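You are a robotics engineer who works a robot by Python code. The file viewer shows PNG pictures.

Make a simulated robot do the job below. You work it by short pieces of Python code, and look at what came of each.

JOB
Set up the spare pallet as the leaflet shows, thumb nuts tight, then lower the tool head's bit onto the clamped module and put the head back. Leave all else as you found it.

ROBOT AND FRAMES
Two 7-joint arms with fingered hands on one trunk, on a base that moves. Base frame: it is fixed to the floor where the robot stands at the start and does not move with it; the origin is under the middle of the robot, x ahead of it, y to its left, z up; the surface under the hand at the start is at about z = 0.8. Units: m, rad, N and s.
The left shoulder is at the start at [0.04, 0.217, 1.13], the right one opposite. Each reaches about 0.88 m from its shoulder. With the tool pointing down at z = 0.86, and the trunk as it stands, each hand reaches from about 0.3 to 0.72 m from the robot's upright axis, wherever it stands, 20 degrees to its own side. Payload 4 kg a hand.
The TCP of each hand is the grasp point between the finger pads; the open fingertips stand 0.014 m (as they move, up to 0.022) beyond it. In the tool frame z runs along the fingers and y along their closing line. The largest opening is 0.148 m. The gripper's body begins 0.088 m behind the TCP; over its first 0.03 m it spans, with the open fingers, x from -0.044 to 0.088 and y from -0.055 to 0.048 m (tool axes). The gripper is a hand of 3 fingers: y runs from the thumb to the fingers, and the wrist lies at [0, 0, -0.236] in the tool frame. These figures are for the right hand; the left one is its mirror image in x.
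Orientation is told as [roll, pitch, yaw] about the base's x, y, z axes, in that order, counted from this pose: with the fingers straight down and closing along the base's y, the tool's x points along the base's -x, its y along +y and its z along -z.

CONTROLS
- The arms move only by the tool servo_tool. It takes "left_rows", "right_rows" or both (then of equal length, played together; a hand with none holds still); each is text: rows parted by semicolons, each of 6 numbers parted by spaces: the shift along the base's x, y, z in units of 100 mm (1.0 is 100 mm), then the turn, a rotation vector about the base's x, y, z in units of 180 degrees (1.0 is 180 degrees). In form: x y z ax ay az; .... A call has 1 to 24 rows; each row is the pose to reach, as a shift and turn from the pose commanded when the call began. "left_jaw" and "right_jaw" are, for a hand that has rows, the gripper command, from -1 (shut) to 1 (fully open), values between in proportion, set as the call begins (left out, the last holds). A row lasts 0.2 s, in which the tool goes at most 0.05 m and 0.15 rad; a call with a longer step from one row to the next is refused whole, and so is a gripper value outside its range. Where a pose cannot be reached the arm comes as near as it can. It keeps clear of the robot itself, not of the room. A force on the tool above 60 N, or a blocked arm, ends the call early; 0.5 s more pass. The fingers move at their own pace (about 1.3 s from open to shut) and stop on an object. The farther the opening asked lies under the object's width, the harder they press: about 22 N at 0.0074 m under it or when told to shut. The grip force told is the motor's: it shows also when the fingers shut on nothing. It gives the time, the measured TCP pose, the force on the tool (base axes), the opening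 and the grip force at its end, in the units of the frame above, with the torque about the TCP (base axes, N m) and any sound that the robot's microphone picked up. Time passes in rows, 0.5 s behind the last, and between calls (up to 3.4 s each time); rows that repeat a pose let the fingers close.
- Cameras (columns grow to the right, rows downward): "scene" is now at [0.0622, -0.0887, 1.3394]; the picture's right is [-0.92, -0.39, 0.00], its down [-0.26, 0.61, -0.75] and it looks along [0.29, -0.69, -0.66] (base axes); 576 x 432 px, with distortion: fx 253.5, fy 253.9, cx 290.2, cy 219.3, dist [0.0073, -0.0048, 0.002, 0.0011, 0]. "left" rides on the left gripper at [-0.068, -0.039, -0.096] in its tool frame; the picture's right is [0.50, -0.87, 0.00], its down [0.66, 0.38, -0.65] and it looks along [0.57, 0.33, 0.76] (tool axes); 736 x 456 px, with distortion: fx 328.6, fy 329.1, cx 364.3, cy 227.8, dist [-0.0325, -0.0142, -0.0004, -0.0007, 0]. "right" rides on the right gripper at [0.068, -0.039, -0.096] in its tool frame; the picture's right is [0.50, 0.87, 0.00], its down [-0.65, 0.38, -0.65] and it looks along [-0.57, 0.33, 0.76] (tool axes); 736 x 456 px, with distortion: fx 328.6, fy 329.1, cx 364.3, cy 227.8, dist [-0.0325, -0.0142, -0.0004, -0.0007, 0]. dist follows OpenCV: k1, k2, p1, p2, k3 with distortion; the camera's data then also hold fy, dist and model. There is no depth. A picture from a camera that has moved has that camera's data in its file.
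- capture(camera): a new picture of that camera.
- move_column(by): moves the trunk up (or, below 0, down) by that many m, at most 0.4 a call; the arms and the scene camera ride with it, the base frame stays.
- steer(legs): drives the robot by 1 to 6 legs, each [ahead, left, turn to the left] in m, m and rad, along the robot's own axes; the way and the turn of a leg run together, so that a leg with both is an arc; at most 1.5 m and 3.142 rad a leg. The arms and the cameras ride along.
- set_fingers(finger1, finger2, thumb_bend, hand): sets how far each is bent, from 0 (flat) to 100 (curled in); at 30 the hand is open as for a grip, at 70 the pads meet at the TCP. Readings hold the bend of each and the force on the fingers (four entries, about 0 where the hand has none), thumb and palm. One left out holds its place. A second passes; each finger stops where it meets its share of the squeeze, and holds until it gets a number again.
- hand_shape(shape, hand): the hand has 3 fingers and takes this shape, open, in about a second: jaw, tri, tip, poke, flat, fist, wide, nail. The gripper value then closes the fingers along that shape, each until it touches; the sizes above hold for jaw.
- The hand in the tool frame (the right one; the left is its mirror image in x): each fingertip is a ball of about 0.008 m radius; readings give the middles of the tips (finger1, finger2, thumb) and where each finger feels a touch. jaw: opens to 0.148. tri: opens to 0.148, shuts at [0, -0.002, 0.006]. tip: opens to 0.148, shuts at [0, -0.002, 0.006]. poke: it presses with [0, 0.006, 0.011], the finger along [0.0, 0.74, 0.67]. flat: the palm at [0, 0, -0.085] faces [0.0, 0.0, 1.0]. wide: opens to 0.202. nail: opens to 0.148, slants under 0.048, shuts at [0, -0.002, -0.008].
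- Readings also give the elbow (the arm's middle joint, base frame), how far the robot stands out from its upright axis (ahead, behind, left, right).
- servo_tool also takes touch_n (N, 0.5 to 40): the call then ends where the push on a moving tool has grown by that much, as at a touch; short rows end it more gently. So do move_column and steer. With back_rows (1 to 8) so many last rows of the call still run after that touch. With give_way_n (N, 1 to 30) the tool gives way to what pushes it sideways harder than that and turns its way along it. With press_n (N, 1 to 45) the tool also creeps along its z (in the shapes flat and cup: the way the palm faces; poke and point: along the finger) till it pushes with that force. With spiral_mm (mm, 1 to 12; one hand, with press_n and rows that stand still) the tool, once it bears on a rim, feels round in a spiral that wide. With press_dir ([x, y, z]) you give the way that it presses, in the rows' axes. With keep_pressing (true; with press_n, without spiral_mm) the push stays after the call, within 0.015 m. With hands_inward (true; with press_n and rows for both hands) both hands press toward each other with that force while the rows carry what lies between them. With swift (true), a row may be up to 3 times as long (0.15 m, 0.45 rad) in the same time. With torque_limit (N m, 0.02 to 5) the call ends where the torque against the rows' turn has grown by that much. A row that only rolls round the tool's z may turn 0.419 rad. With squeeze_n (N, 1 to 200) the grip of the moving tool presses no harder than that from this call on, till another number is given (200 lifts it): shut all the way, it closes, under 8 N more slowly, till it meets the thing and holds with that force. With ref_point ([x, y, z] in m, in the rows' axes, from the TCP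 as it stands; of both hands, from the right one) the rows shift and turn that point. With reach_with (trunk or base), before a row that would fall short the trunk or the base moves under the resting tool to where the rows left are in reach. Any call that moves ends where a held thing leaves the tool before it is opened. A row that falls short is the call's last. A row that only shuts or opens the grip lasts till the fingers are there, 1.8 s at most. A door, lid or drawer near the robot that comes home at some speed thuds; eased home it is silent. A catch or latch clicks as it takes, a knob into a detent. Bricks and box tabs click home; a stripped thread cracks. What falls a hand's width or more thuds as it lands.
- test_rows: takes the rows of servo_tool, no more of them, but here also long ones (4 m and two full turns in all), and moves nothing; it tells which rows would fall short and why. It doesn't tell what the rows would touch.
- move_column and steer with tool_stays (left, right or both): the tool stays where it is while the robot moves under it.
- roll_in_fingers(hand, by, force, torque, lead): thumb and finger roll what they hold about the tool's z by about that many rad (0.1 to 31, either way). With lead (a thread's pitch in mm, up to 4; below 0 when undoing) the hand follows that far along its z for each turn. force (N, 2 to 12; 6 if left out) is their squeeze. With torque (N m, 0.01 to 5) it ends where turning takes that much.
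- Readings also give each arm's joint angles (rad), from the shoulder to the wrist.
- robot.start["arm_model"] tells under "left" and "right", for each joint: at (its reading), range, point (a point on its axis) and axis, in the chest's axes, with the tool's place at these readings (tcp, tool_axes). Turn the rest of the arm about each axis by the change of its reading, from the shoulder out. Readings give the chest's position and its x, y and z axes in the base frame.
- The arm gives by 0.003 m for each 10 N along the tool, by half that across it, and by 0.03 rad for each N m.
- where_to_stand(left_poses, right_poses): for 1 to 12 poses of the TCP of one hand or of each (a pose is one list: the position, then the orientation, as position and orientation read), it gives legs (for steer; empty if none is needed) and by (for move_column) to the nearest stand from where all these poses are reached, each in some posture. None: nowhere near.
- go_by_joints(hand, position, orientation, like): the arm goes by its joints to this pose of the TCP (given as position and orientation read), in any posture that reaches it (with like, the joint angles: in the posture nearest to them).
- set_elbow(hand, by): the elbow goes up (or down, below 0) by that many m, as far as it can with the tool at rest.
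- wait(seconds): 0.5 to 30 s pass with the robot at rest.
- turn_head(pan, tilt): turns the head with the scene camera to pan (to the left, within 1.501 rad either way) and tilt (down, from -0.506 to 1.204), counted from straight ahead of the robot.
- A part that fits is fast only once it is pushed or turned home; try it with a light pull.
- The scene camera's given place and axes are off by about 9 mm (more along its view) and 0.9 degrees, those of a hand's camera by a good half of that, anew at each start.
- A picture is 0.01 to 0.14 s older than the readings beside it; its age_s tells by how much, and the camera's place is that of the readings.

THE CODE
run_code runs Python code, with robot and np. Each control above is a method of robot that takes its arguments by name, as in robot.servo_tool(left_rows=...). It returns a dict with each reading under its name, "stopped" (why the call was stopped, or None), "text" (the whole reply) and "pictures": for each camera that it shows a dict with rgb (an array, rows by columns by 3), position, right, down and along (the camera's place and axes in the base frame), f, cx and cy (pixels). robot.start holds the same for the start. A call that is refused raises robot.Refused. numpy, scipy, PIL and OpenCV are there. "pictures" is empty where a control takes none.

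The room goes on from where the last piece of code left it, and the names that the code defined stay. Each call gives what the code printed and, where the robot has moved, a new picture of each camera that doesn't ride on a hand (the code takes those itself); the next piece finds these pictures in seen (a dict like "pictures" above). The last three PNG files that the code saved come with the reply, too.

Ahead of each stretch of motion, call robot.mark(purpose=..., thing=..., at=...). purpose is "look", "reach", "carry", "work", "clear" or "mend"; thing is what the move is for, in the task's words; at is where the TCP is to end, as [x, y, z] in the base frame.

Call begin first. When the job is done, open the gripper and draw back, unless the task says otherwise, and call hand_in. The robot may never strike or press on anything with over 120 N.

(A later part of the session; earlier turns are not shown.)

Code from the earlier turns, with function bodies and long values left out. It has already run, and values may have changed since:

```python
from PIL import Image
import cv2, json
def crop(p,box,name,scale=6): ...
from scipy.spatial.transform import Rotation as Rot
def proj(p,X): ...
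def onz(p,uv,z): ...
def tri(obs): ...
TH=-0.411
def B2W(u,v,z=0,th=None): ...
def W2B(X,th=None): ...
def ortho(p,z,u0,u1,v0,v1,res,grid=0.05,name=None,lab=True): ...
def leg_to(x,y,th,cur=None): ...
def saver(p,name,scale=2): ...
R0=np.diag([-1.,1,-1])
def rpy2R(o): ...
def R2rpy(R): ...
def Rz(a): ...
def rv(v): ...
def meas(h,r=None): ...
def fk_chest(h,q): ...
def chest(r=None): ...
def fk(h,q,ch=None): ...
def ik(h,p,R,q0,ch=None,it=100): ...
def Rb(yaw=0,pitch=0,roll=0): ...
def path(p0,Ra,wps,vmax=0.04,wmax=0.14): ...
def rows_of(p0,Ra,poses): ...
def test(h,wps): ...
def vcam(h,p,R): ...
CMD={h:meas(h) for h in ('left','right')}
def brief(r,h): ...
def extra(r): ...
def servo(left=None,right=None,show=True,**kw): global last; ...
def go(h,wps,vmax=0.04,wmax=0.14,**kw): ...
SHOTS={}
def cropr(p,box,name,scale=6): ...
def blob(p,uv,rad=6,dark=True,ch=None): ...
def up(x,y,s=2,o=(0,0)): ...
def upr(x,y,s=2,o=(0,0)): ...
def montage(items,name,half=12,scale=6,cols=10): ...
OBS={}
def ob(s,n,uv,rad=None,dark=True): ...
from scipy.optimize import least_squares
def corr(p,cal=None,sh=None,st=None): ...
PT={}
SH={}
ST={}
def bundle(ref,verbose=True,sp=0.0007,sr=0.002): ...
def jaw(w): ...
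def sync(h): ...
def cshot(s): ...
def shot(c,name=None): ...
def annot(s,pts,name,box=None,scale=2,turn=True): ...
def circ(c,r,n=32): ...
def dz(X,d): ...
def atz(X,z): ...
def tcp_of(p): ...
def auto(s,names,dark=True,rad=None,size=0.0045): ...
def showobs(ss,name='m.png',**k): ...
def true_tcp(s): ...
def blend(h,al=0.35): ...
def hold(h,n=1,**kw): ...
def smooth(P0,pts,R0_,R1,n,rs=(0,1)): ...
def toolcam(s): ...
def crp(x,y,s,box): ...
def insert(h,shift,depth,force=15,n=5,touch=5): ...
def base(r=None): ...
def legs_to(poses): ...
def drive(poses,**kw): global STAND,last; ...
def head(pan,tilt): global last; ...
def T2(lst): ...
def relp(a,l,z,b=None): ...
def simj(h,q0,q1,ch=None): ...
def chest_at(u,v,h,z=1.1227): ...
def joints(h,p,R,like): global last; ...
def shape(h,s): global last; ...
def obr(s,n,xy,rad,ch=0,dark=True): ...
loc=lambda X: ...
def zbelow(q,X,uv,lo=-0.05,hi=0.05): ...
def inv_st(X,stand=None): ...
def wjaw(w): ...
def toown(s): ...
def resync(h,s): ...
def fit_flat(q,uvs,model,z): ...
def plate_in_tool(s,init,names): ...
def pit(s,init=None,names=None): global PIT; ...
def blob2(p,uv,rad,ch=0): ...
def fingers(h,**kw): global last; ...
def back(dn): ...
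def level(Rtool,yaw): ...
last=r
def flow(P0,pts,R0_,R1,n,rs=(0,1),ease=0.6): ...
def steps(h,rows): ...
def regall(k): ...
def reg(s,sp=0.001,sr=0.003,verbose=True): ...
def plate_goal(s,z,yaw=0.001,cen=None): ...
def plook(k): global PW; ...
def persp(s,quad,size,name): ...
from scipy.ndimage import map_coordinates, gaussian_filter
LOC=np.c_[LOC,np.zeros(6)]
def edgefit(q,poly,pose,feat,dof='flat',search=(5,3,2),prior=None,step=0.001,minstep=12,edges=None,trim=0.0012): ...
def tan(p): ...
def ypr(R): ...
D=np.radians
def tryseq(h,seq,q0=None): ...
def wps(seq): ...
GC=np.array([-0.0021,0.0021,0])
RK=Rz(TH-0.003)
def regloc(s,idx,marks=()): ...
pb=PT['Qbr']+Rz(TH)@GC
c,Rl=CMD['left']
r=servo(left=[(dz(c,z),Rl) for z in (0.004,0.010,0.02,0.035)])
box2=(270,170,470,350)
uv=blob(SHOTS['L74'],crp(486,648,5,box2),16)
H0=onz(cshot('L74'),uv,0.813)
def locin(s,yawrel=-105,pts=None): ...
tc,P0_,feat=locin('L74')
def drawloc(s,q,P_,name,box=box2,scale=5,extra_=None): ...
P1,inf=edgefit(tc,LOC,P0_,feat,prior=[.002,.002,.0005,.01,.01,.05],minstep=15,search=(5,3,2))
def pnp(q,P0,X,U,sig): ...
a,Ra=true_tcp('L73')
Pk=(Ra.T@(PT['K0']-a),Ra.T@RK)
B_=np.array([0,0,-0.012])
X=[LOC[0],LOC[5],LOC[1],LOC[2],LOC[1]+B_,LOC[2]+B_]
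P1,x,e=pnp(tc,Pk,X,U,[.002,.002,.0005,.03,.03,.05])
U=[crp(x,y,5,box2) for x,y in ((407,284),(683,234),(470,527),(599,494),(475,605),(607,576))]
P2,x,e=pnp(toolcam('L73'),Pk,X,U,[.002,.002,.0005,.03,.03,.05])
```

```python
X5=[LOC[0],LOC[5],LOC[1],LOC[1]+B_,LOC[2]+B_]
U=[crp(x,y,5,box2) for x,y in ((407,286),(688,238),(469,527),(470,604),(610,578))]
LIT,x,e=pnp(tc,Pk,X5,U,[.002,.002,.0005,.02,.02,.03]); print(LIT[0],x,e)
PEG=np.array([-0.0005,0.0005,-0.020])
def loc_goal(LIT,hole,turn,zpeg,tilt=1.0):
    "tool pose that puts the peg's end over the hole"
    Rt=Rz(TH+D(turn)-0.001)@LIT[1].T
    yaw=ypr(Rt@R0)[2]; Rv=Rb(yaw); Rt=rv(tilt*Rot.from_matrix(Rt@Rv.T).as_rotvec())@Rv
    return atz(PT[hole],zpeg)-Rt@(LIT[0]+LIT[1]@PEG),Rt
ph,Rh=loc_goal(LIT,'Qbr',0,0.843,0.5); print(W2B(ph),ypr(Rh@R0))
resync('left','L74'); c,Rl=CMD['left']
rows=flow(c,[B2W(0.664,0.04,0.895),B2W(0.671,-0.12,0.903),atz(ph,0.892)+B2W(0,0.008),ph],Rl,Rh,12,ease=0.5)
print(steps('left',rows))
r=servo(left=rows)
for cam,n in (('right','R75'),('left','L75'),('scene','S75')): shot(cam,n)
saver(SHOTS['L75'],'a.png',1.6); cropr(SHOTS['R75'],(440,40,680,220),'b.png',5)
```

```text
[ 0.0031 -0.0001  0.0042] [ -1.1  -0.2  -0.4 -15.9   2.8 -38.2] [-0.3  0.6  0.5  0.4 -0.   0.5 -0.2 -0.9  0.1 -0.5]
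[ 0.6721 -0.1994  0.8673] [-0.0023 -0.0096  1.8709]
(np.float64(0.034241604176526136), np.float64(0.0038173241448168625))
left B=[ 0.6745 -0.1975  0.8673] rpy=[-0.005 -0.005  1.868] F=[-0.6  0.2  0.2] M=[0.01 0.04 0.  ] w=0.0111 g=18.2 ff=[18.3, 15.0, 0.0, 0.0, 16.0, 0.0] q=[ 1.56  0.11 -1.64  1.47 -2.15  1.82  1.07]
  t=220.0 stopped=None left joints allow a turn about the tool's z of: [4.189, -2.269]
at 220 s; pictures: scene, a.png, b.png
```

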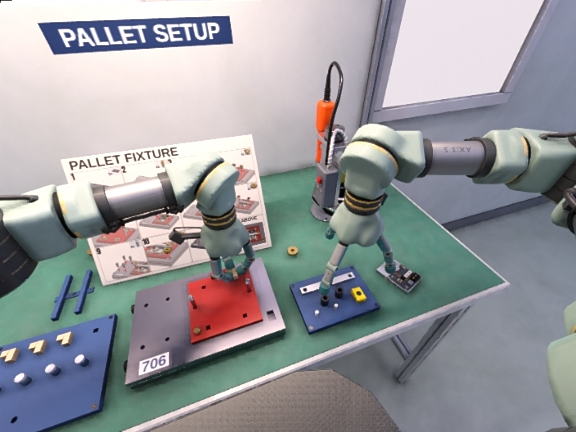

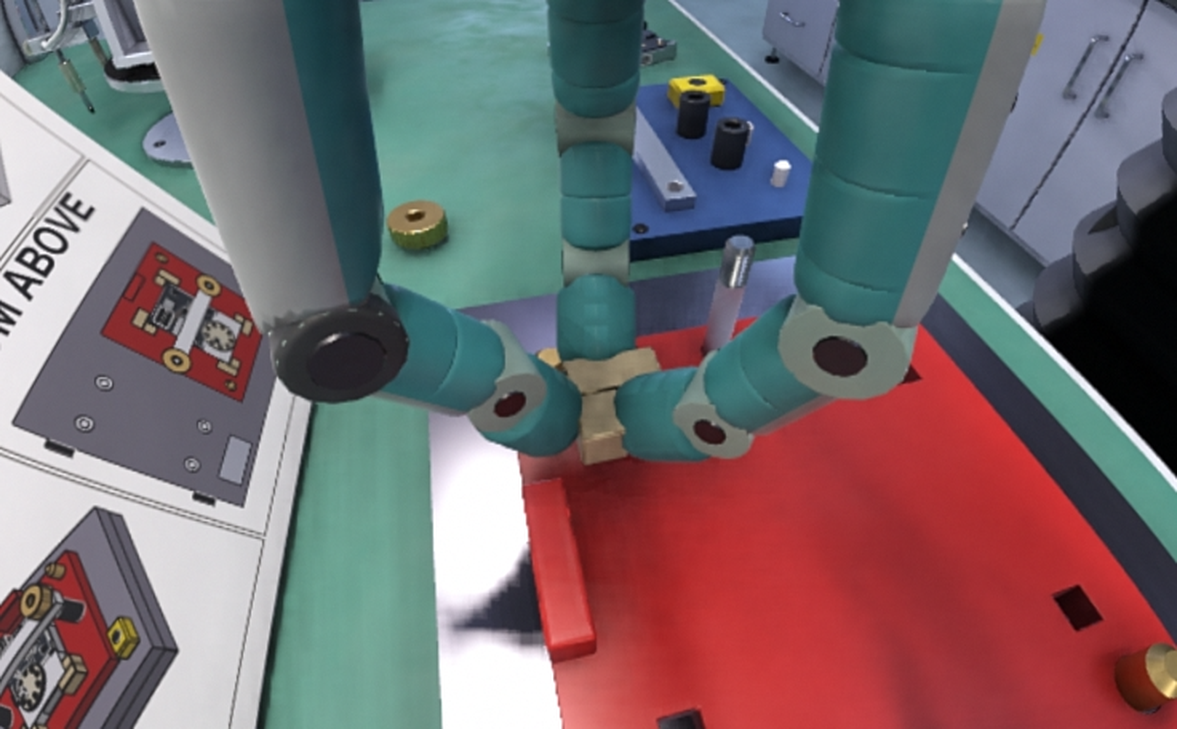

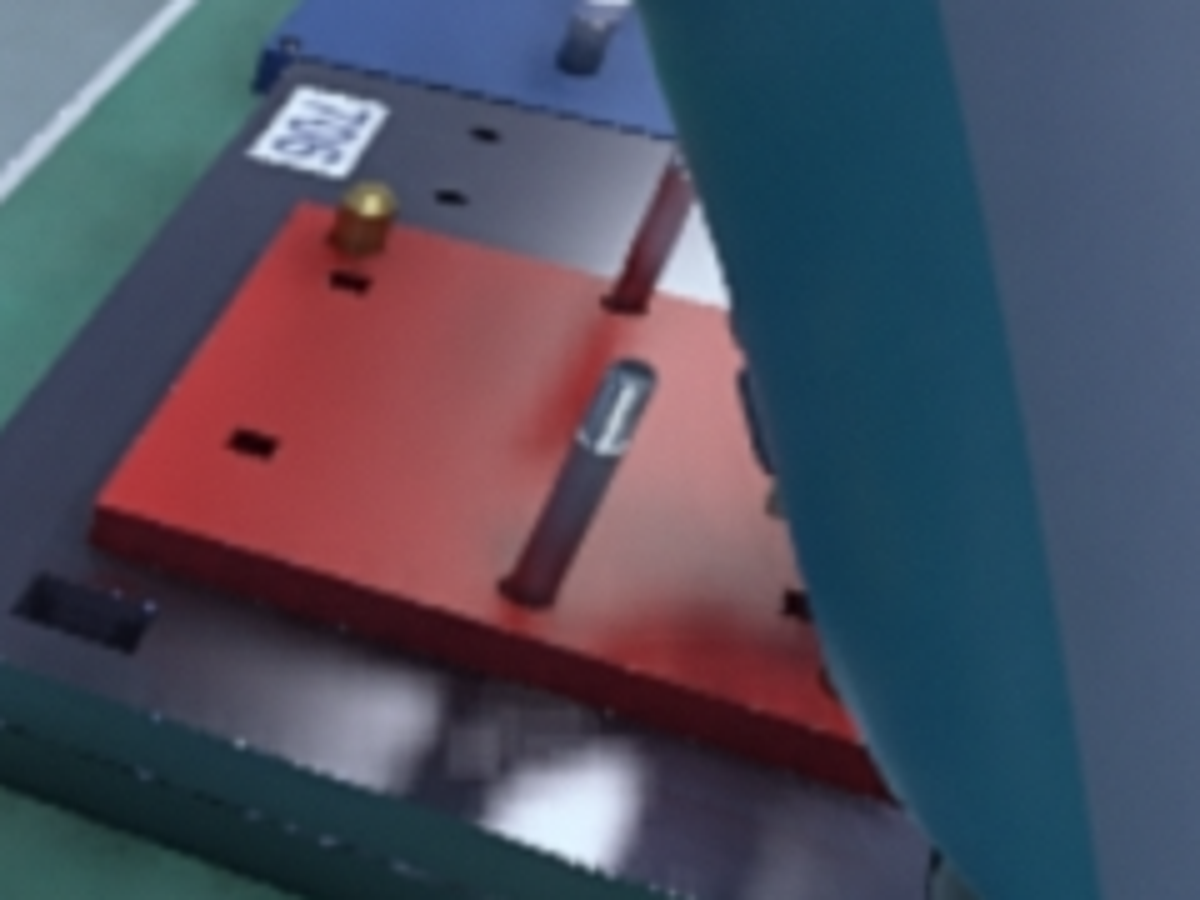

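```python
auto('R71',['RbL','RfL','RfR','C','D']); OBS[('R71','RbL')]=blob(SHOTS['R71'],proj(cshot('R71'),PT['RbL'])[0],8,False,0)
for n in ['Qfl','Qfr']: OBS[('R71',n)]=blob2(SHOTS['R71'],proj(cshot('R71'),PT[n])[0],8)
reg('R71')
ims=[ortho(cshot(s),0.838,0.545,0.705,-0.27,-0.085,0.0003,grid=0.02) for s in ['R70','R71','L75','L71']]
Image.fromarray(np.vstack([np.hstack(ims[:2]),np.hstack(ims[2:])])).save('a.png')
showobs(['R71'],'b.png',cols=8)
```

```text
R71 shift [-0.2 -0.3 -1.8  3.  -1.   4.2] res {'RbL': [2.5, 0.2], 'RfL': [0.9, 1.5], 'RfR': [-1.5, -1.7], 'C': [-0.4, -1.0], 'D': [-0.4, -0.3], 'Qfl': [-0.2, 0.4], 'Qfr': [0.2, 0.6]} tcp [ 0.5795 -0.4283  0.9101]
at 220 s; pictures: a.png, b.png
```

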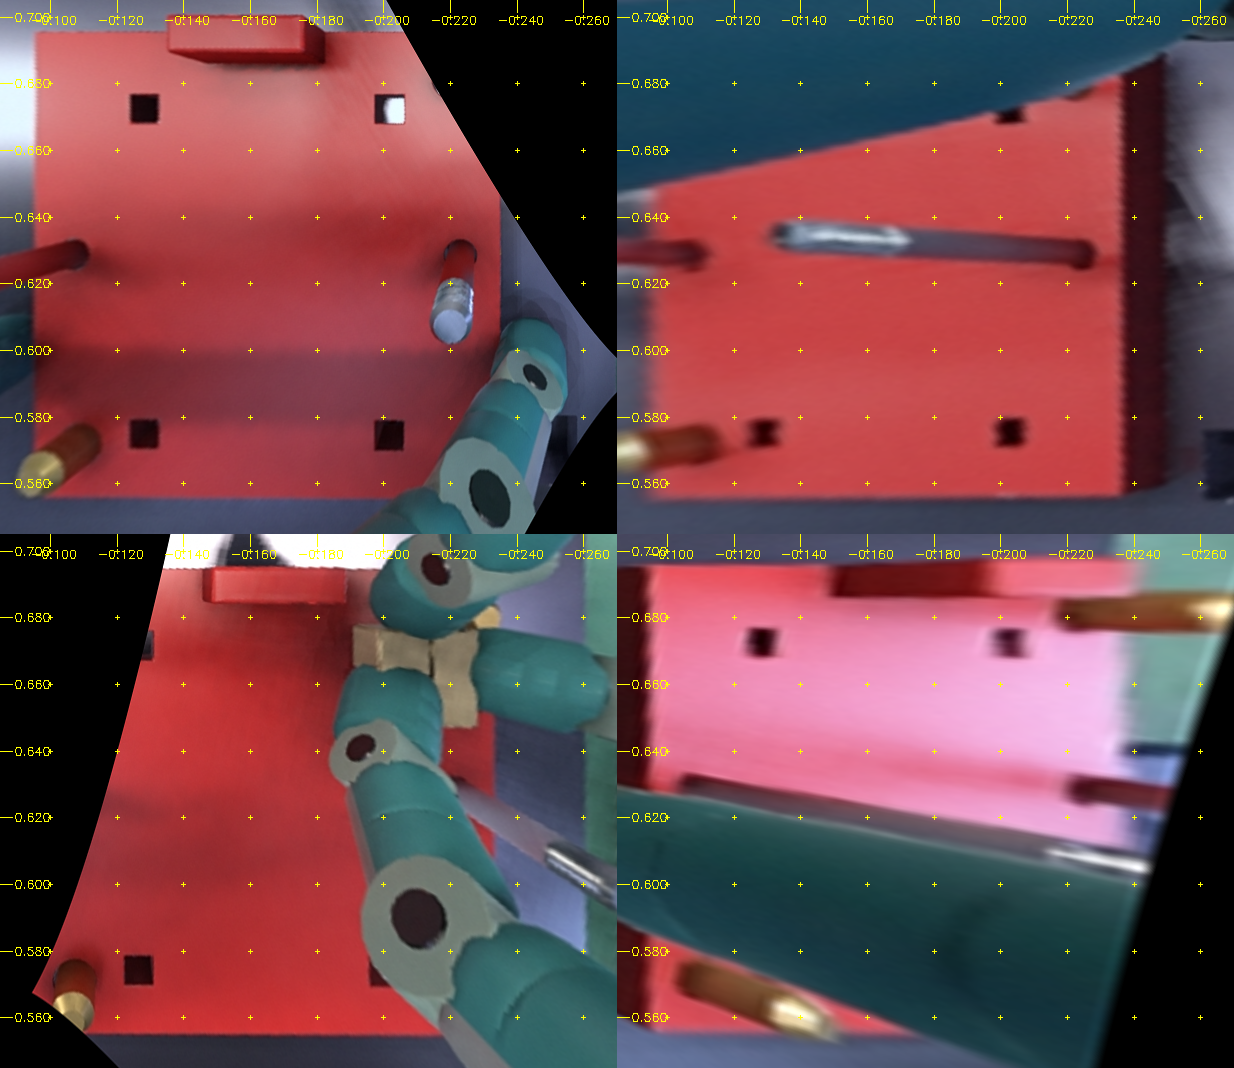

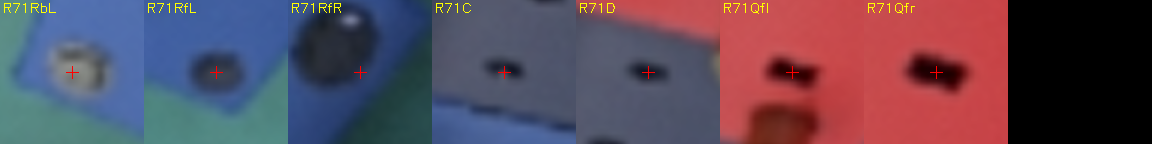

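```python
def rect(u,v,a,b,z,yaw=0,cw=False):
    P_=np.array([[a,-b,0],[a,b,0],[-a,b,0],[-a,-b,0]])@Rz(TH+yaw).T+B2W(u,v,z)
    return P_[::-1] if cw else P_
def samples(poly,step,trim):
    S=[];N=[]
    for i in range(len(poly)):
        a,b=poly[i],poly[(i+1)%len(poly)]; L=np.linalg.norm(b-a); e=(b-a)/L
        for s in np.linspace(trim,L-trim,max(2,int((L-2*trim)/step)+1)): S.append(a+s*e); N.append([e[1],-e[0],0])
    return np.array(S),np.array(N)
PC=np.array([0.6258,-0.1651])
for n,(u,v) in dict(Qbl=(0.6728,-0.1281),Qbr=(0.6728,-0.2021),Qfl=(0.5750,-0.1281),Qfr=(0.5750,-0.2021)).items(): PT[n]=B2W(u,v,0.838)
def plate_edges(holes):
    L=[samples(rect(*PC,0.07,0.07,0.838),0.003,0.003)]+[samples(rect(*W2B(PT[n])[:2],0.0044,0.0044,0.838,cw=True),0.0015,0.0014) for n in holes]
    return np.vstack([a for a,b in L]),np.vstack([b for a,b in L]),np.concatenate([np.full(len(a),i) for i,(a,b) in enumerate(L)])
def regplate(s,holes=('Qbl','Qbr','Qfl','Qfr'),search=(7,3,2),sp=0.0015,sr=0.004,draw=None):
    p=SHOTS[s]; S,N,lab=plate_edges(holes); Tn=np.c_[-N[:,1],N[:,0],N[:,2]]
    G=[gaussian_filter(p['rgb'][...,k].astype(float),0.6) for k in range(3)]; H,W=G[0].shape
    ns=[n for (t,n) in OBS if t==s and n in PT]; UV=np.array([OBS[(s,n)] for n in ns]).reshape(-1,2); XX=np.array([PT[n] for n in ns]).reshape(-1,3)
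    x=SH.get(s,np.zeros(6)).copy(); cam=lambda x:corr(p,None,x,ST.get(p['stand']))
    for sr_ in search:
        q=cam(x); uv=proj(q,S); tg=proj(q,S+1e-4*Tn)-uv; tg/=np.linalg.norm(tg,axis=1)[:,None]
        n=np.c_[-tg[:,1],tg[:,0]]; n*=np.sign(((proj(q,S+1e-4*N)-uv)*n).sum(1))[:,None]
        o=np.arange(-sr_-2.5,sr_+2.51,0.25); pts=uv[:,None]+o[None,:,None]*n[:,None]
        v=np.stack([map_coordinates(g,[pts[...,1],pts[...,0]],order=1,mode='nearest') for g in G],-1)
        ins,out=v[:,:-20],v[:,20:]; g=np.linalg.norm(v[:,6:-14]-v[:,14:-6],axis=2); oo=o[10:-10]
        red=(ins[...,0]>1.2*ins[...,1])&(ins[...,0]>60)&(ins[...,2]>0.85*ins[...,1])
        teal=(out[...,1]>1.25*out[...,0])&(out[...,1]>30)&(out[...,2]>0.85*out[...,1]); tanish=(out[...,1]>1.12*out[...,2])&(out[...,0]>out[...,1])
        g=g*red*~teal*~tanish*((ins[...,0]-ins[...,1])>(out[...,0]-out[...,1])+15)
        k=g.argmax(1); ok=(g.max(1)>20)&(k>0)&(k<len(oo)-1)&(uv[:,0]>4)&(uv[:,1]>4)&(uv[:,0]<W-5)&(uv[:,1]<H-5)&((S-q['position'])@q['along']>0.03)
        k=np.clip(k,1,len(oo)-2); I=np.arange(len(k)); a,b,c=g[I,k-1],g[I,k],g[I,k+1]; ok&=(a>0)&(c>0)
        E=uv+(oo[k]+0.125*(a-c)/np.minimum(a-2*b+c,-1e-6))[:,None]*n
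        def f(x):
            q=cam(x); e=((proj(q,S[ok])-E[ok])*n[ok]).sum(1)/0.9; e=np.sign(e)*np.sqrt(np.log1p(e**2))
            m=(proj(q,XX)-UV).ravel()/0.45 if len(ns) else np.zeros(0); m=np.sign(m)*2*np.sqrt(np.log1p((m/2)**2))
            return np.r_[e,m,x/np.array([sp]*3+[sr]*3)]
        sol=least_squares(f,x,x_scale=0.001); x=sol.x
    SH[s]=x; q=cam(x); e=((proj(q,S)-E)*n).sum(1); good=ok&(np.abs(e)<1)
    print(s,'shift',np.round(x*1000,1),'edges',[int(good[lab==i].sum()) for i in range(lab.max()+1)],'of',int(ok.sum()),'med %.2f'%np.median(np.abs(e[ok])),{m:np.round(d,1).tolist() for m,d in zip(ns,proj(q,XX)-UV)} if len(ns) else '')
    if draw:
        im=cv2.resize(p['rgb'],None,fx=2,fy=2,interpolation=cv2.INTER_CUBIC)
        for u_,g_,o_ in zip(proj(q,S),good,ok):
            if o_: cv2.circle(im,tuple(np.round((u_*2+0.5)*8).astype(int)),8,(0,255,0) if g_ else (0,0,255),-1,cv2.LINE_AA,3)
        Image.fromarray(im[::-1,::-1] if p['cam']!='scene' else im).save(draw)
for s in ['R70','L71']: regplate(s)
regplate('L75'); auto('L75',['RbL']); regplate('L75',draw='a.png')
a,Ra=true_tcp('L75'); print('tcp',W2B(a),ypr(Ra@R0),'peg off',W2B(a+Ra@(LIT[0]+LIT[1]@PEG)-PT['Qbr']),ypr(Ra@LIT[1]))
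drawloc('L75',toolcam('L75'),LIT,'b.png')
```

```text
R70 shift [ 0.3  0.5 -0.2 -1.3 -0.   1. ] edges [103, 18, 12, 16, 16] of 171 med 0.17 {'A': [0.3, -0.4], 'B': [0.3, -0.2], 'C': [-0.3, -0.3], 'h1': [-0.0, -1.3], 'Qbl': [-0.3, 0.3], 'Qfl': [-0.1, 0.5], 'Qfr': [0.0, -0.1]}
L71 shift [-0.3 -1.   0.1 -0.2 -0.  -1.9] edges [76, 18, 6, 1, 0] of 109 med 0.29 {'K0_0': [0.1, -0.2], 'K0_1': [0.2, -0.2], 'K0_5': [0.1, -0.2], 'K1_0': [0.0, -0.1], 'K1_1': [-0.4, 0.0], 'K1_5': [0.2, 0.2], 'A': [-0.3, 0.0], 'B': [-0.2, -0.0], 'C': [0.0, 0.1], 'D': [0.1, -0.0]}
L75 shift [ 0.  -1.6  0.3 -1.7 -2.9  2.2] edges [59, 4, 0, 16, 5] of 92 med 0.22 
L75 shift [ 0.1 -1.5  0.4 -2.1 -3.1  3. ] edges [59, 4, 0, 16, 5] of 93 med 0.20 {'RbL': [2.5, 12.4]}
tcp [ 0.6737 -0.1988  0.8683] [-0.0083 -0.0052  1.8696] peg off [0.0016 0.0007 0.0061] [-0.0123 -0.0078 -0.0024]
at 220 s; pictures: a.png, b.png
```

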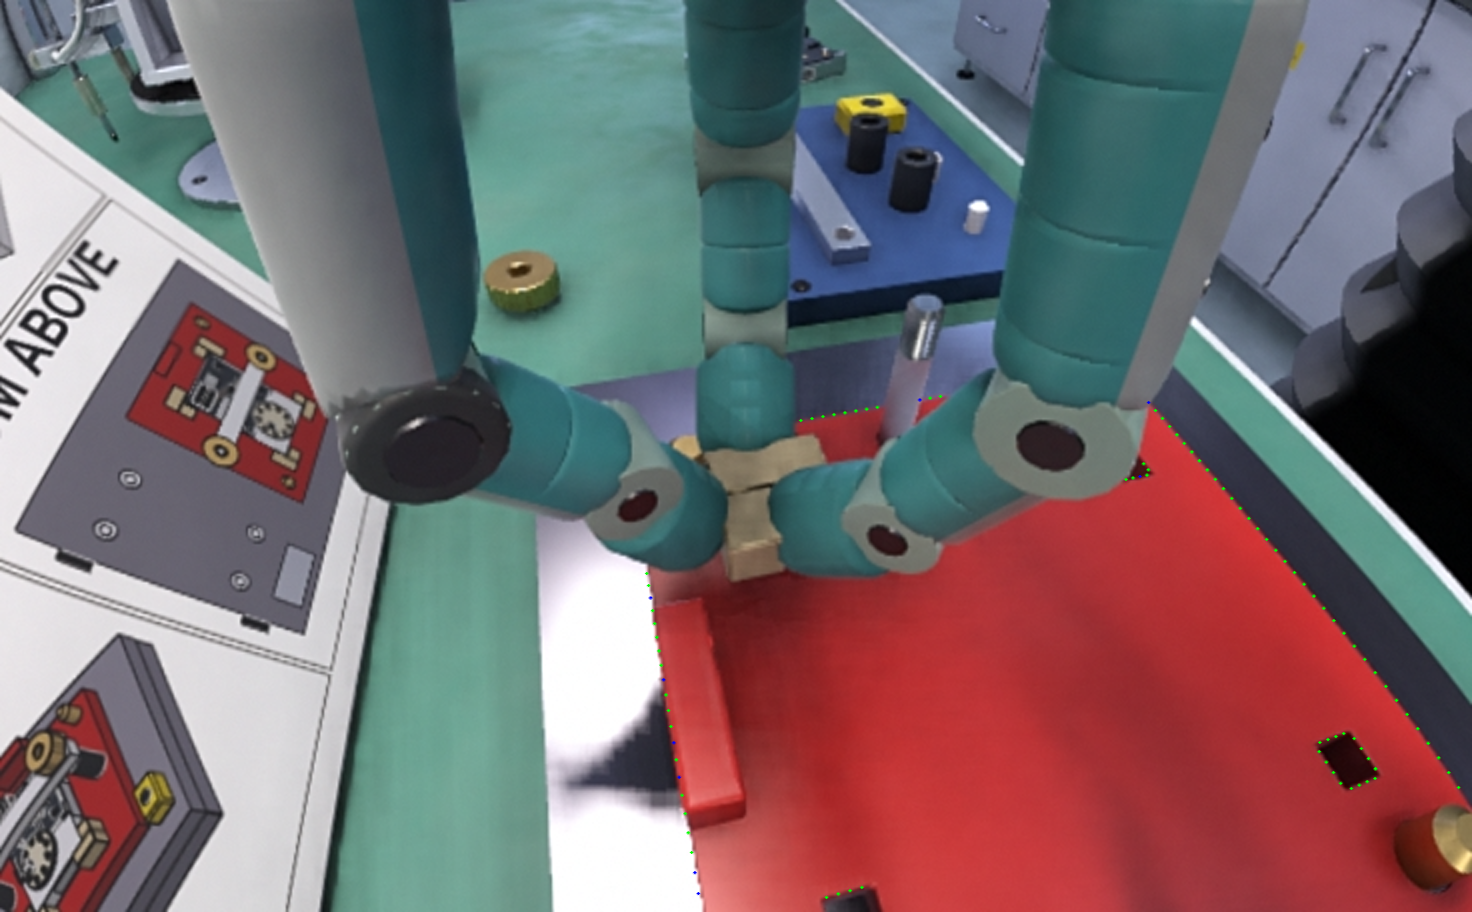

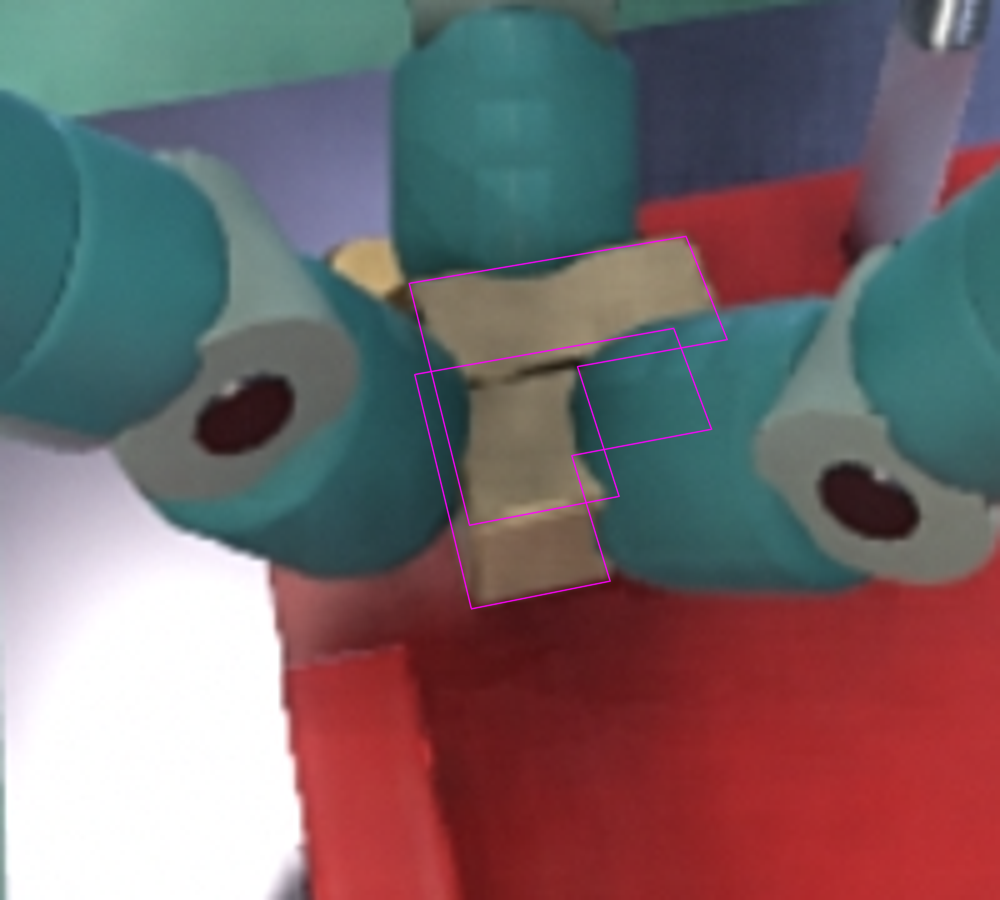

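```python
OBS.pop(('L75','RbL'))
def peg_off(s,hole,LIT):
    a,Ra=true_tcp(s); d=a+Ra@(LIT[0]+LIT[1]@PEG)-PT[hole]
    print('tcp',W2B(a),'peg off',np.round(W2B(d)*1000,1),'loc rpy',ypr(Ra@LIT[1]),'cmd-true',np.round(W2B(CMD['left'][0]-a)*1000,1)); return d
d=peg_off('L75','Qbr',LIT)
resync('left','L75'); c,Rl=CMD['left']
p1=c-d*np.array([1,1,0])
rows=[(dz(p1,-z),Rl) for z in (0.001,0.003,0.005,0.007,0.009,0.011,0.0135)]
r=servo(left=rows,touch_n=4)
shot('left','L76'); regplate('L76',draw='a.png'); d=peg_off('L76','Qbr',LIT); drawloc('L76',toolcam('L76'),LIT,'b.png')
```

```text
tcp [ 0.6737 -0.1988  0.8683] peg off [1.6 0.7 6.1] loc rpy [-0.0123 -0.0078 -0.0024] cmd-true [-1.6 -0.6 -1.1]
left B=[ 0.6729 -0.1983  0.861 ] rpy=[-0.005 -0.005  1.868] F=[-1.3 -0.1  1.4] M=[0.04 0.01 0.03] w=0.0117 g=17.5 ff=[20.1, 15.4, 0.0, 0.0, 16.3, 0.0] q=[ 1.55  0.11 -1.64  1.47 -2.16  1.81  1.08]
  t=221.8 stopped=stopped in row 7 (left hand): the force on the tool changed by as much as was asked; the commanded pose now lies on the row's line, as far along as the tool got left joints allow a turn about the tool's z of: [4.189, -2.269] | stopped in row 7 (left hand): the force on the tool changed by as much as was asked; the commanded pose now lies on the row's line, as far along as the tool got
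L76 shift [-0.7 -0.6  0.9 -3.3 -2.6  1.8] edges [54, 4, 0, 15, 4] of 89 med 0.26 
tcp [ 0.6723 -0.1984  0.8612] peg off [ 0.2  1.  -1. ] loc rpy [-0.0121 -0.0079 -0.0026] cmd-true [ 0.5  0.2 -0.2]
at 222 s; pictures: scene, a.png, b.png
```

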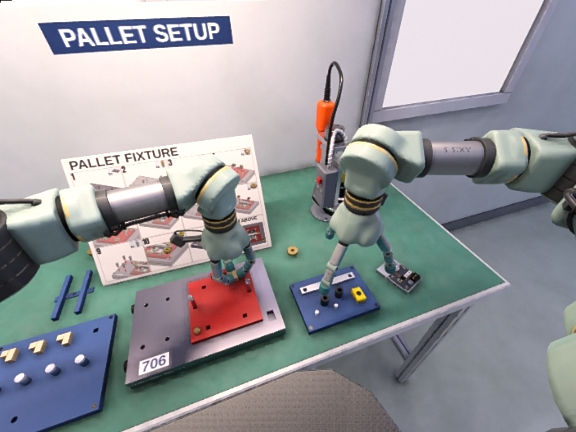

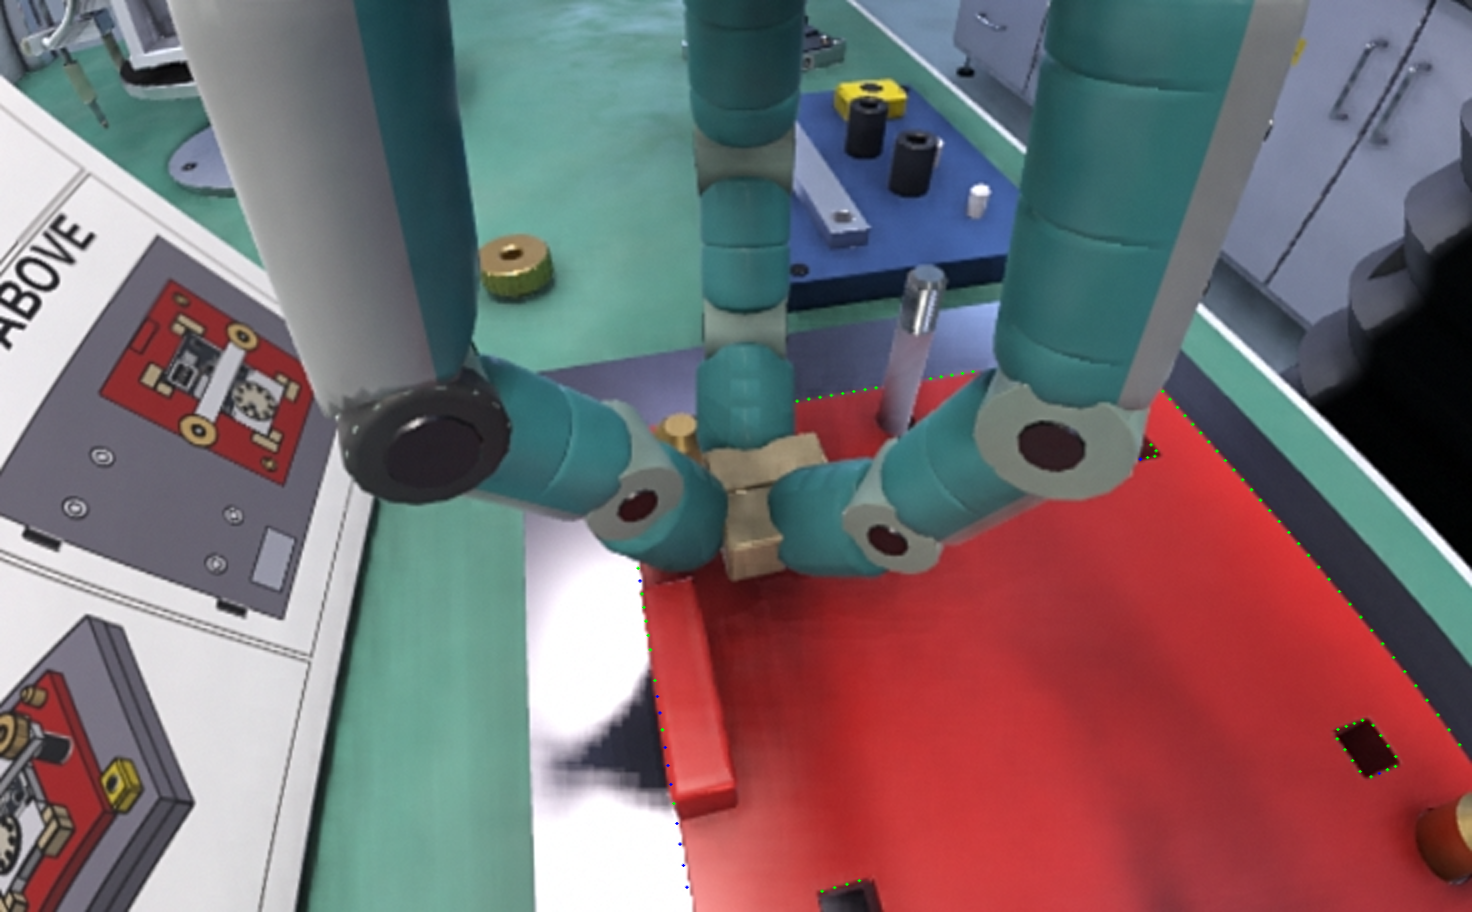

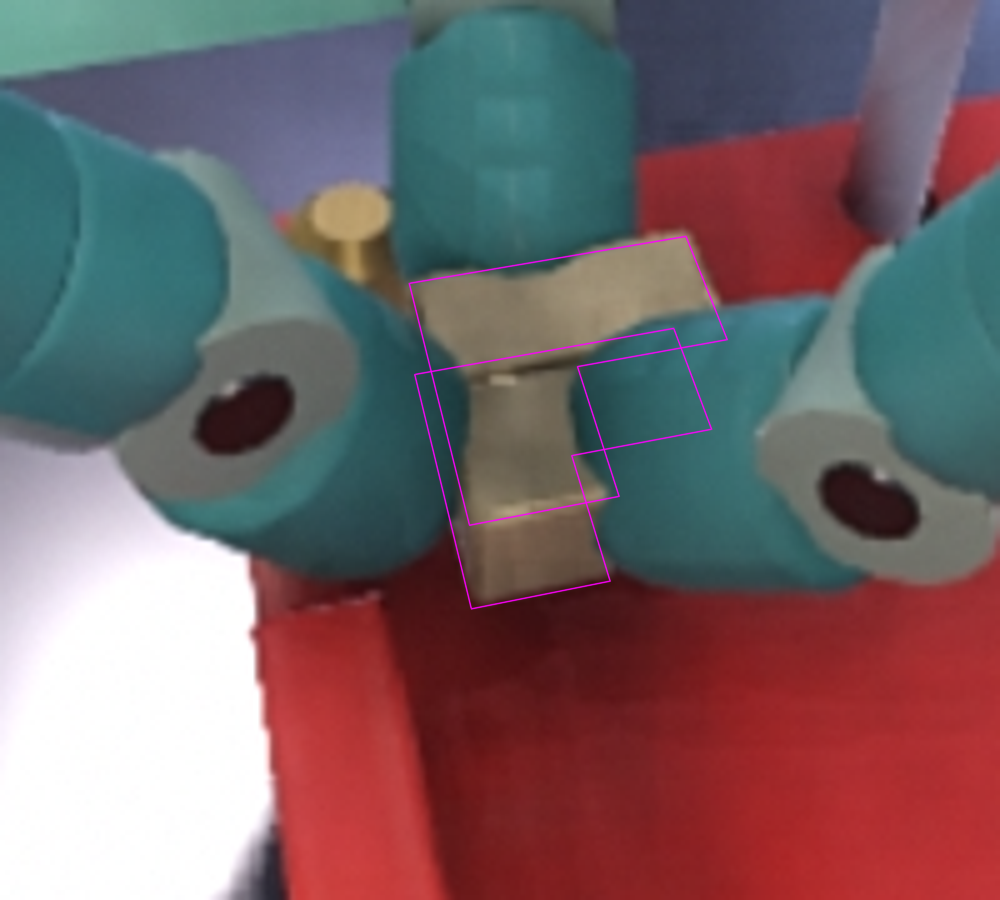

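```python
c,Rl=CMD['left']; sh=-d*np.array([1,1,0])*1.25
r=servo(left=[(c+sh*0.5,Rl),(c+sh,Rl),(c+sh,Rl),(c+sh,Rl),(c+sh,Rl)],press_n=4)
shot('left','L77'); regplate('L77'); d=peg_off('L77','Qbr',LIT); drawloc('L77',toolcam('L77'),LIT,'b.png')
```

```text
left B=[ 0.6732 -0.1996  0.8574] rpy=[-0.005 -0.005  1.868] F=[-1.3 -0.8  0.6] M=[-0.    0.01  0.01] w=0.0117 g=17.9 ff=[20.2, 15.4, 0.1, 0.0, 16.0, 0.0] q=[ 1.54  0.11 -1.64  1.46 -2.16  1.81  1.08]
  t=223.3 stopped=None left joints allow a turn about the tool's z of: [4.189, -2.269]
code117:22: RuntimeWarning: invalid value encountered in divide
  q=cam(x); uv=proj(q,S); tg=proj(q,S+1e-4*Tn)-uv; tg/=np.linalg.norm(tg,axis=1)[:,None]
L77 shift [-0.8 -0.8  1.7 -4.  -2.8  1. ] edges [58, 4, 0, 16, 5] of 88 med 0.28 
tcp [ 0.6716 -0.1999  0.8575] peg off [-0.5 -0.5 -4.7] loc rpy [-0.0147 -0.009  -0.0039] cmd-true [ 1.6  0.3 -0.1]
at 223 s; pictures: scene, b.png
```

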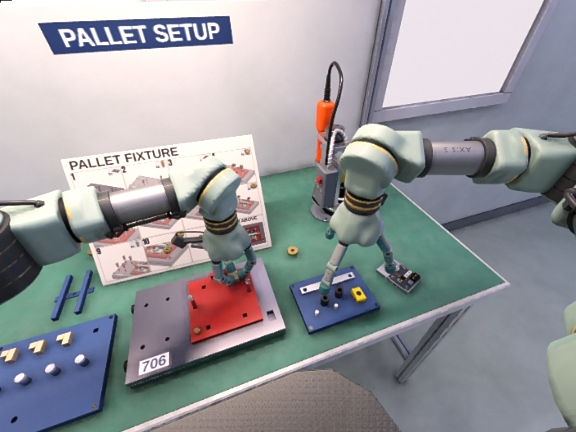

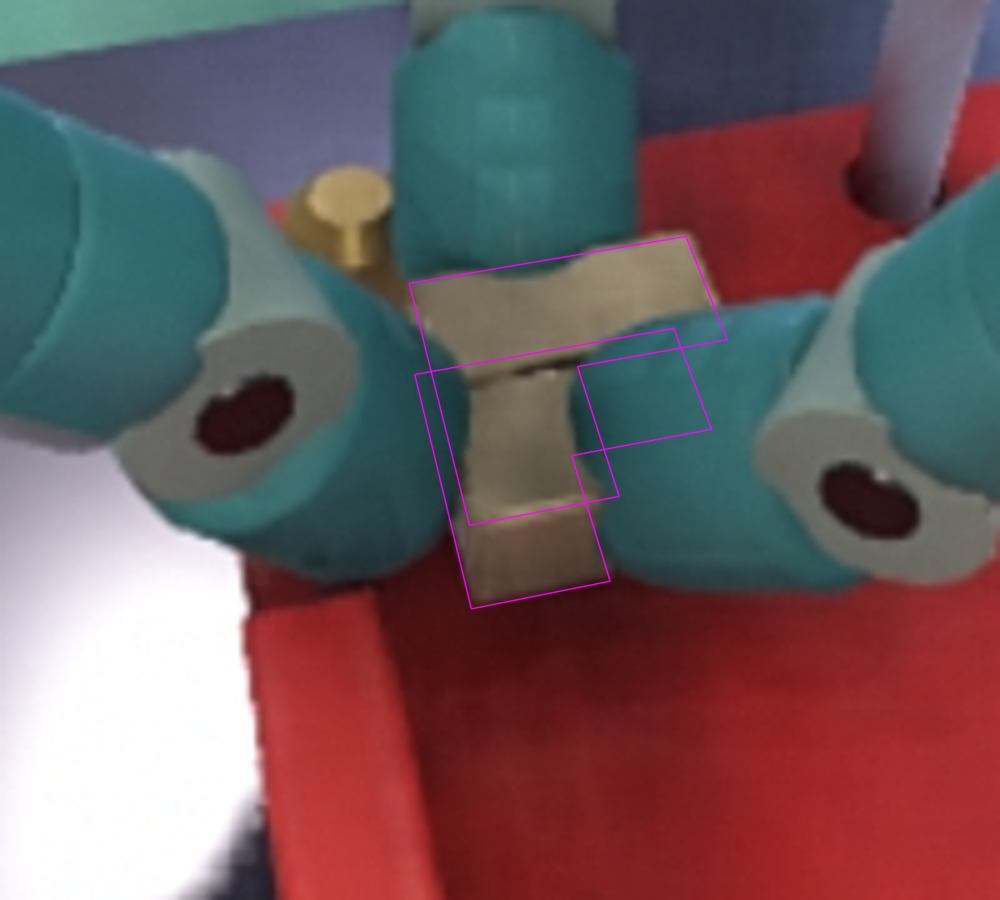

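```python
robot.mark(purpose='work',thing='corner locator',at=list(map(float,atz(CMD['left'][0],0.854))))
r=hold('left',6,press_n=15); print(r['left_fingertips'],r.get('left_touch'))
shot('left','L78'); regplate('L78'); d=peg_off('L78','Qbr',LIT); drawloc('L78',toolcam('L78'),LIT,'b.png')
```

```text
left B=[ 0.6741 -0.2009  0.8514] rpy=[-0.007 -0.002  1.869] F=[-2.5  0.9 16.7] M=[0.08 0.   0.01] w=0.0123 g=18.4 ff=[27.5, 19.4, 0.1, 0.0, 23.0, 0.0] q=[ 1.53  0.11 -1.65  1.46 -2.17  1.8   1.09]
  t=224.6 stopped=None left joints allow a turn about the tool's z of: [4.189, -2.269]
[[-0.0113, 0.0072, 0.0047], [0.0108, 0.006, 0.0049], [0.0003, -0.0122, 0.0054]] [[-0.0078, 0.0054, 0.0072], [0.0065, 0.0052, 0.006], [-0.0003, -0.0081, 0.0077]]
L78 shift [-1.2  0.6  1.7 -2.1 -1.2  0.6] edges [46, 4, 0, 14, 8] of 76 med 0.15 
tcp [ 0.6721 -0.1999  0.8525] peg off [ 0.  -0.5 -9.8] loc rpy [-0.0134 -0.0094 -0.0026] cmd-true [ 2.  -1.  -1.1]
at 225 s; pictures: scene, b.png
```

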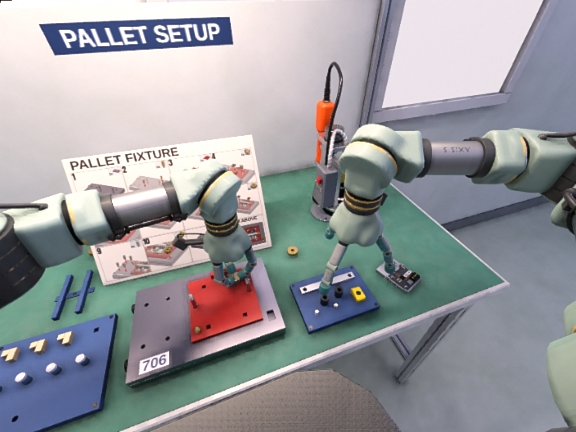

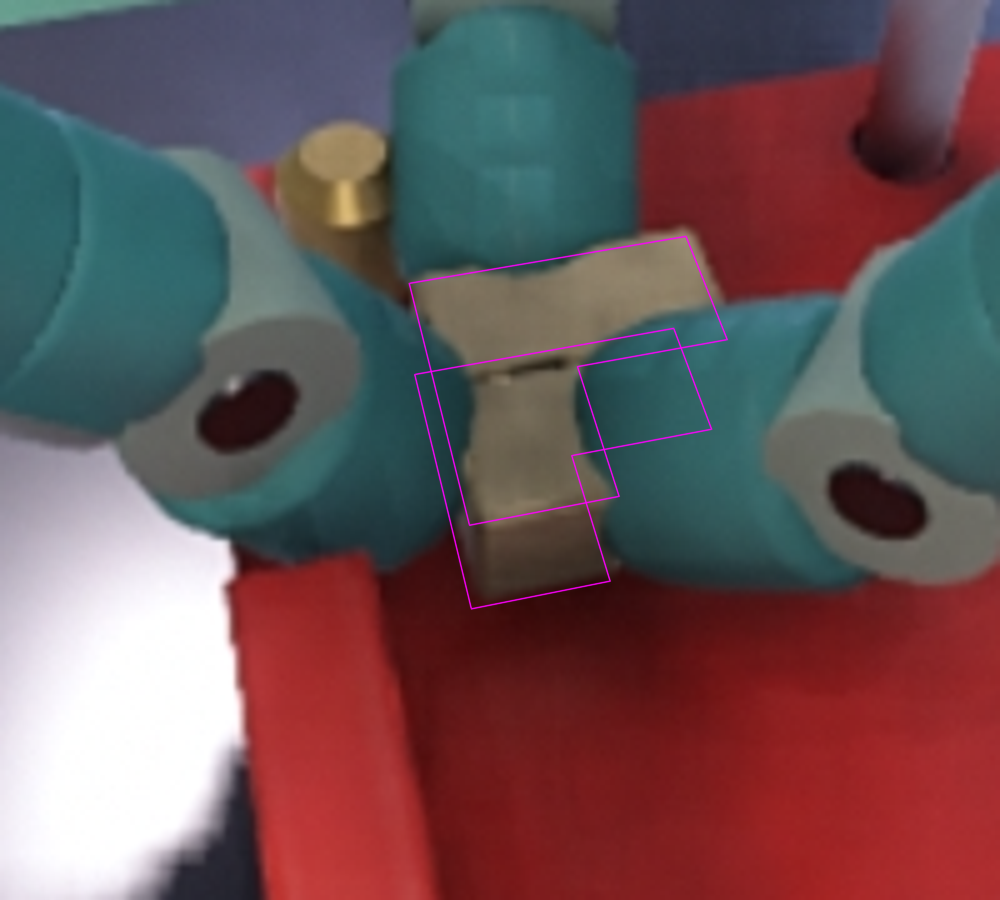

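```python
print(last['text'][-700:])
c,Rl=CMD['left']
r=servo(left=[(dz(c,z),Rl) for z in (0.002,0.004,0.006,0.006,0.006)]); print(r['left_mean force'],r['left_fingertips'],r.get('left_touch'))
shot('left','L79'); regplate('L79'); d=peg_off('L79','Qbr',LIT); drawloc('L79',toolcam('L79'),LIT,'b.png')
```

```text
per_width: 0.1482
right_grip_force: 0.1
right_shape: wide
right_bend: [29.0, 29.0, 30.0]
right_finger forces: [0.0, 0.0, 0.0, 0.0, 0.0, 0.0]
right_fingertips: [[0.0723, 0.041, 0.0045], [-0.0723, 0.0421, 0.006], [0.0, -0.0819, 0.0049]]
right_joint angles: [1.702, 1.005, -1.669, 2.164, -2.098, 1.857, 0.572]
right_elbow: [0.1304, -0.789, 1.155]
left joints allow a turn about the tool's z of: [4.189, -2.269]
trunk travel left (down, up): [-0.3, 0.205]
robot x, y, heading: [0.092, -0.2186, -0.41]
stands out: [0.559, 0.276, 0.285, 0.576]
chest position: [0.0949, -0.2212, 1.1287]
chest axes: [[0.9187, -0.3948, -0.0026], [0.3949, 0.9187, 0.0013], [0.0019, -0.0022, 1.0]]
head pan, tilt: [-0.353, 0.7]
left B=[ 0.6743 -0.2009  0.8516] rpy=[-0.006 -0.003  1.868] F=[-1.4 -0.6  1.1] M=[-0.02  0.02  0.01] w=0.0122 g=18.0 ff=[20.5, 16.9, 0.0, 0.1, 17.5, 0.0] q=[ 1.54  0.11 -1.65  1.46 -2.17  1.8   1.09]
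  t=225.7 stopped=None left joints allow a turn about the tool's z of: [4.189, -2.269]
[-1.28, -0.2, 2.4] [[-0.0113, 0.0072, 0.0047], [0.0099, 0.0059, 0.0053], [0.0003, -0.0122, 0.0054]] [[-0.0081, 0.0046, 0.005], [0.0055, 0.005, 0.0047], [-0.0015, -0.0074, 0.0061]]
L79 shift [-1.6  0.8 -0.  -4.8 -4.7  1.3] edges [56, 4, 0, 15, 6] of 87 med 0.27 
tcp [ 0.6714 -0.2     0.8525] peg off [-0.6 -0.6 -9.7] loc rpy [-0.0155 -0.011  -0.0043] cmd-true [ 2.7 -0.9  4.9]
at 226 s; pictures: scene, b.png
```

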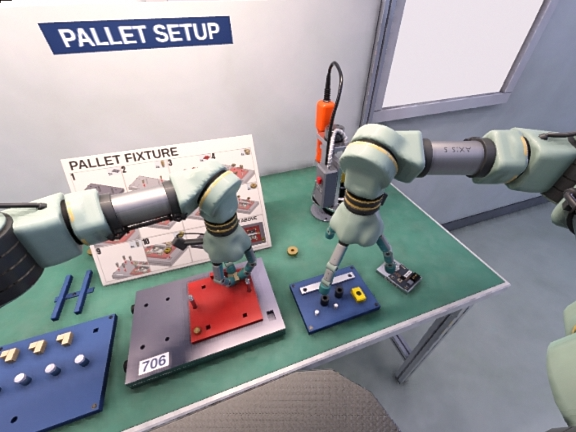

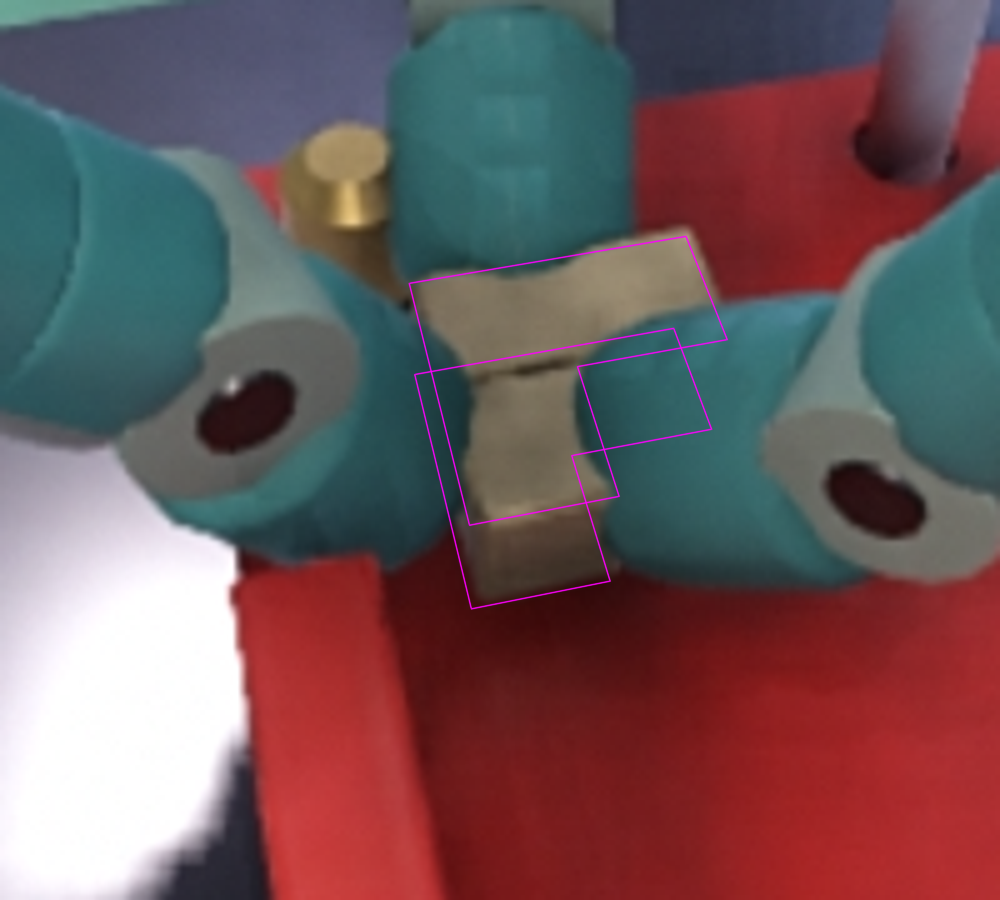

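```python
c,Rl=CMD['left']
r=servo(left=[(dz(c,z),Rl) for z in (0.001,0.002,0.002,0.002)]); print(r['left_mean force'],r['left_fingertips'],r.get('left_touch'))
shot('left','L80'); regplate('L80'); d=peg_off('L80','Qbr',LIT); drawloc('L80',toolcam('L80'),LIT,'b.png')
```

```text
left B=[ 0.6738 -0.1994  0.8546] rpy=[-0.006 -0.003  1.869] F=[-0.8  0.8  0.6] M=[0.01 0.01 0.  ] w=0.0118 g=18.2 ff=[19.8, 16.2, 0.1, 0.0, 16.0, 0.0] q=[ 1.54  0.11 -1.65  1.46 -2.16  1.8   1.09]
  t=226.6 stopped=None left joints allow a turn about the tool's z of: [4.189, -2.269]
[-1.14, 0.42, -0.34] [[-0.0113, 0.0072, 0.0047], [0.0099, 0.0059, 0.0053], [0.0003, -0.0122, 0.0054]] [[-0.0082, 0.0044, 0.0051], [0.0058, 0.0054, 0.0052], [-0.0009, -0.0071, 0.0043]]
L80 shift [-0.6  0.1  0.9 -5.2 -3.1  1.3] edges [58, 4, 0, 16, 5] of 87 med 0.30 
tcp [ 0.6714 -0.2002  0.8543] peg off [-0.6 -0.8 -8. ] loc rpy [-0.0143 -0.0117 -0.0031] cmd-true [ 2.7 -0.7  5.1]
at 227 s; pictures: scene, b.png
```

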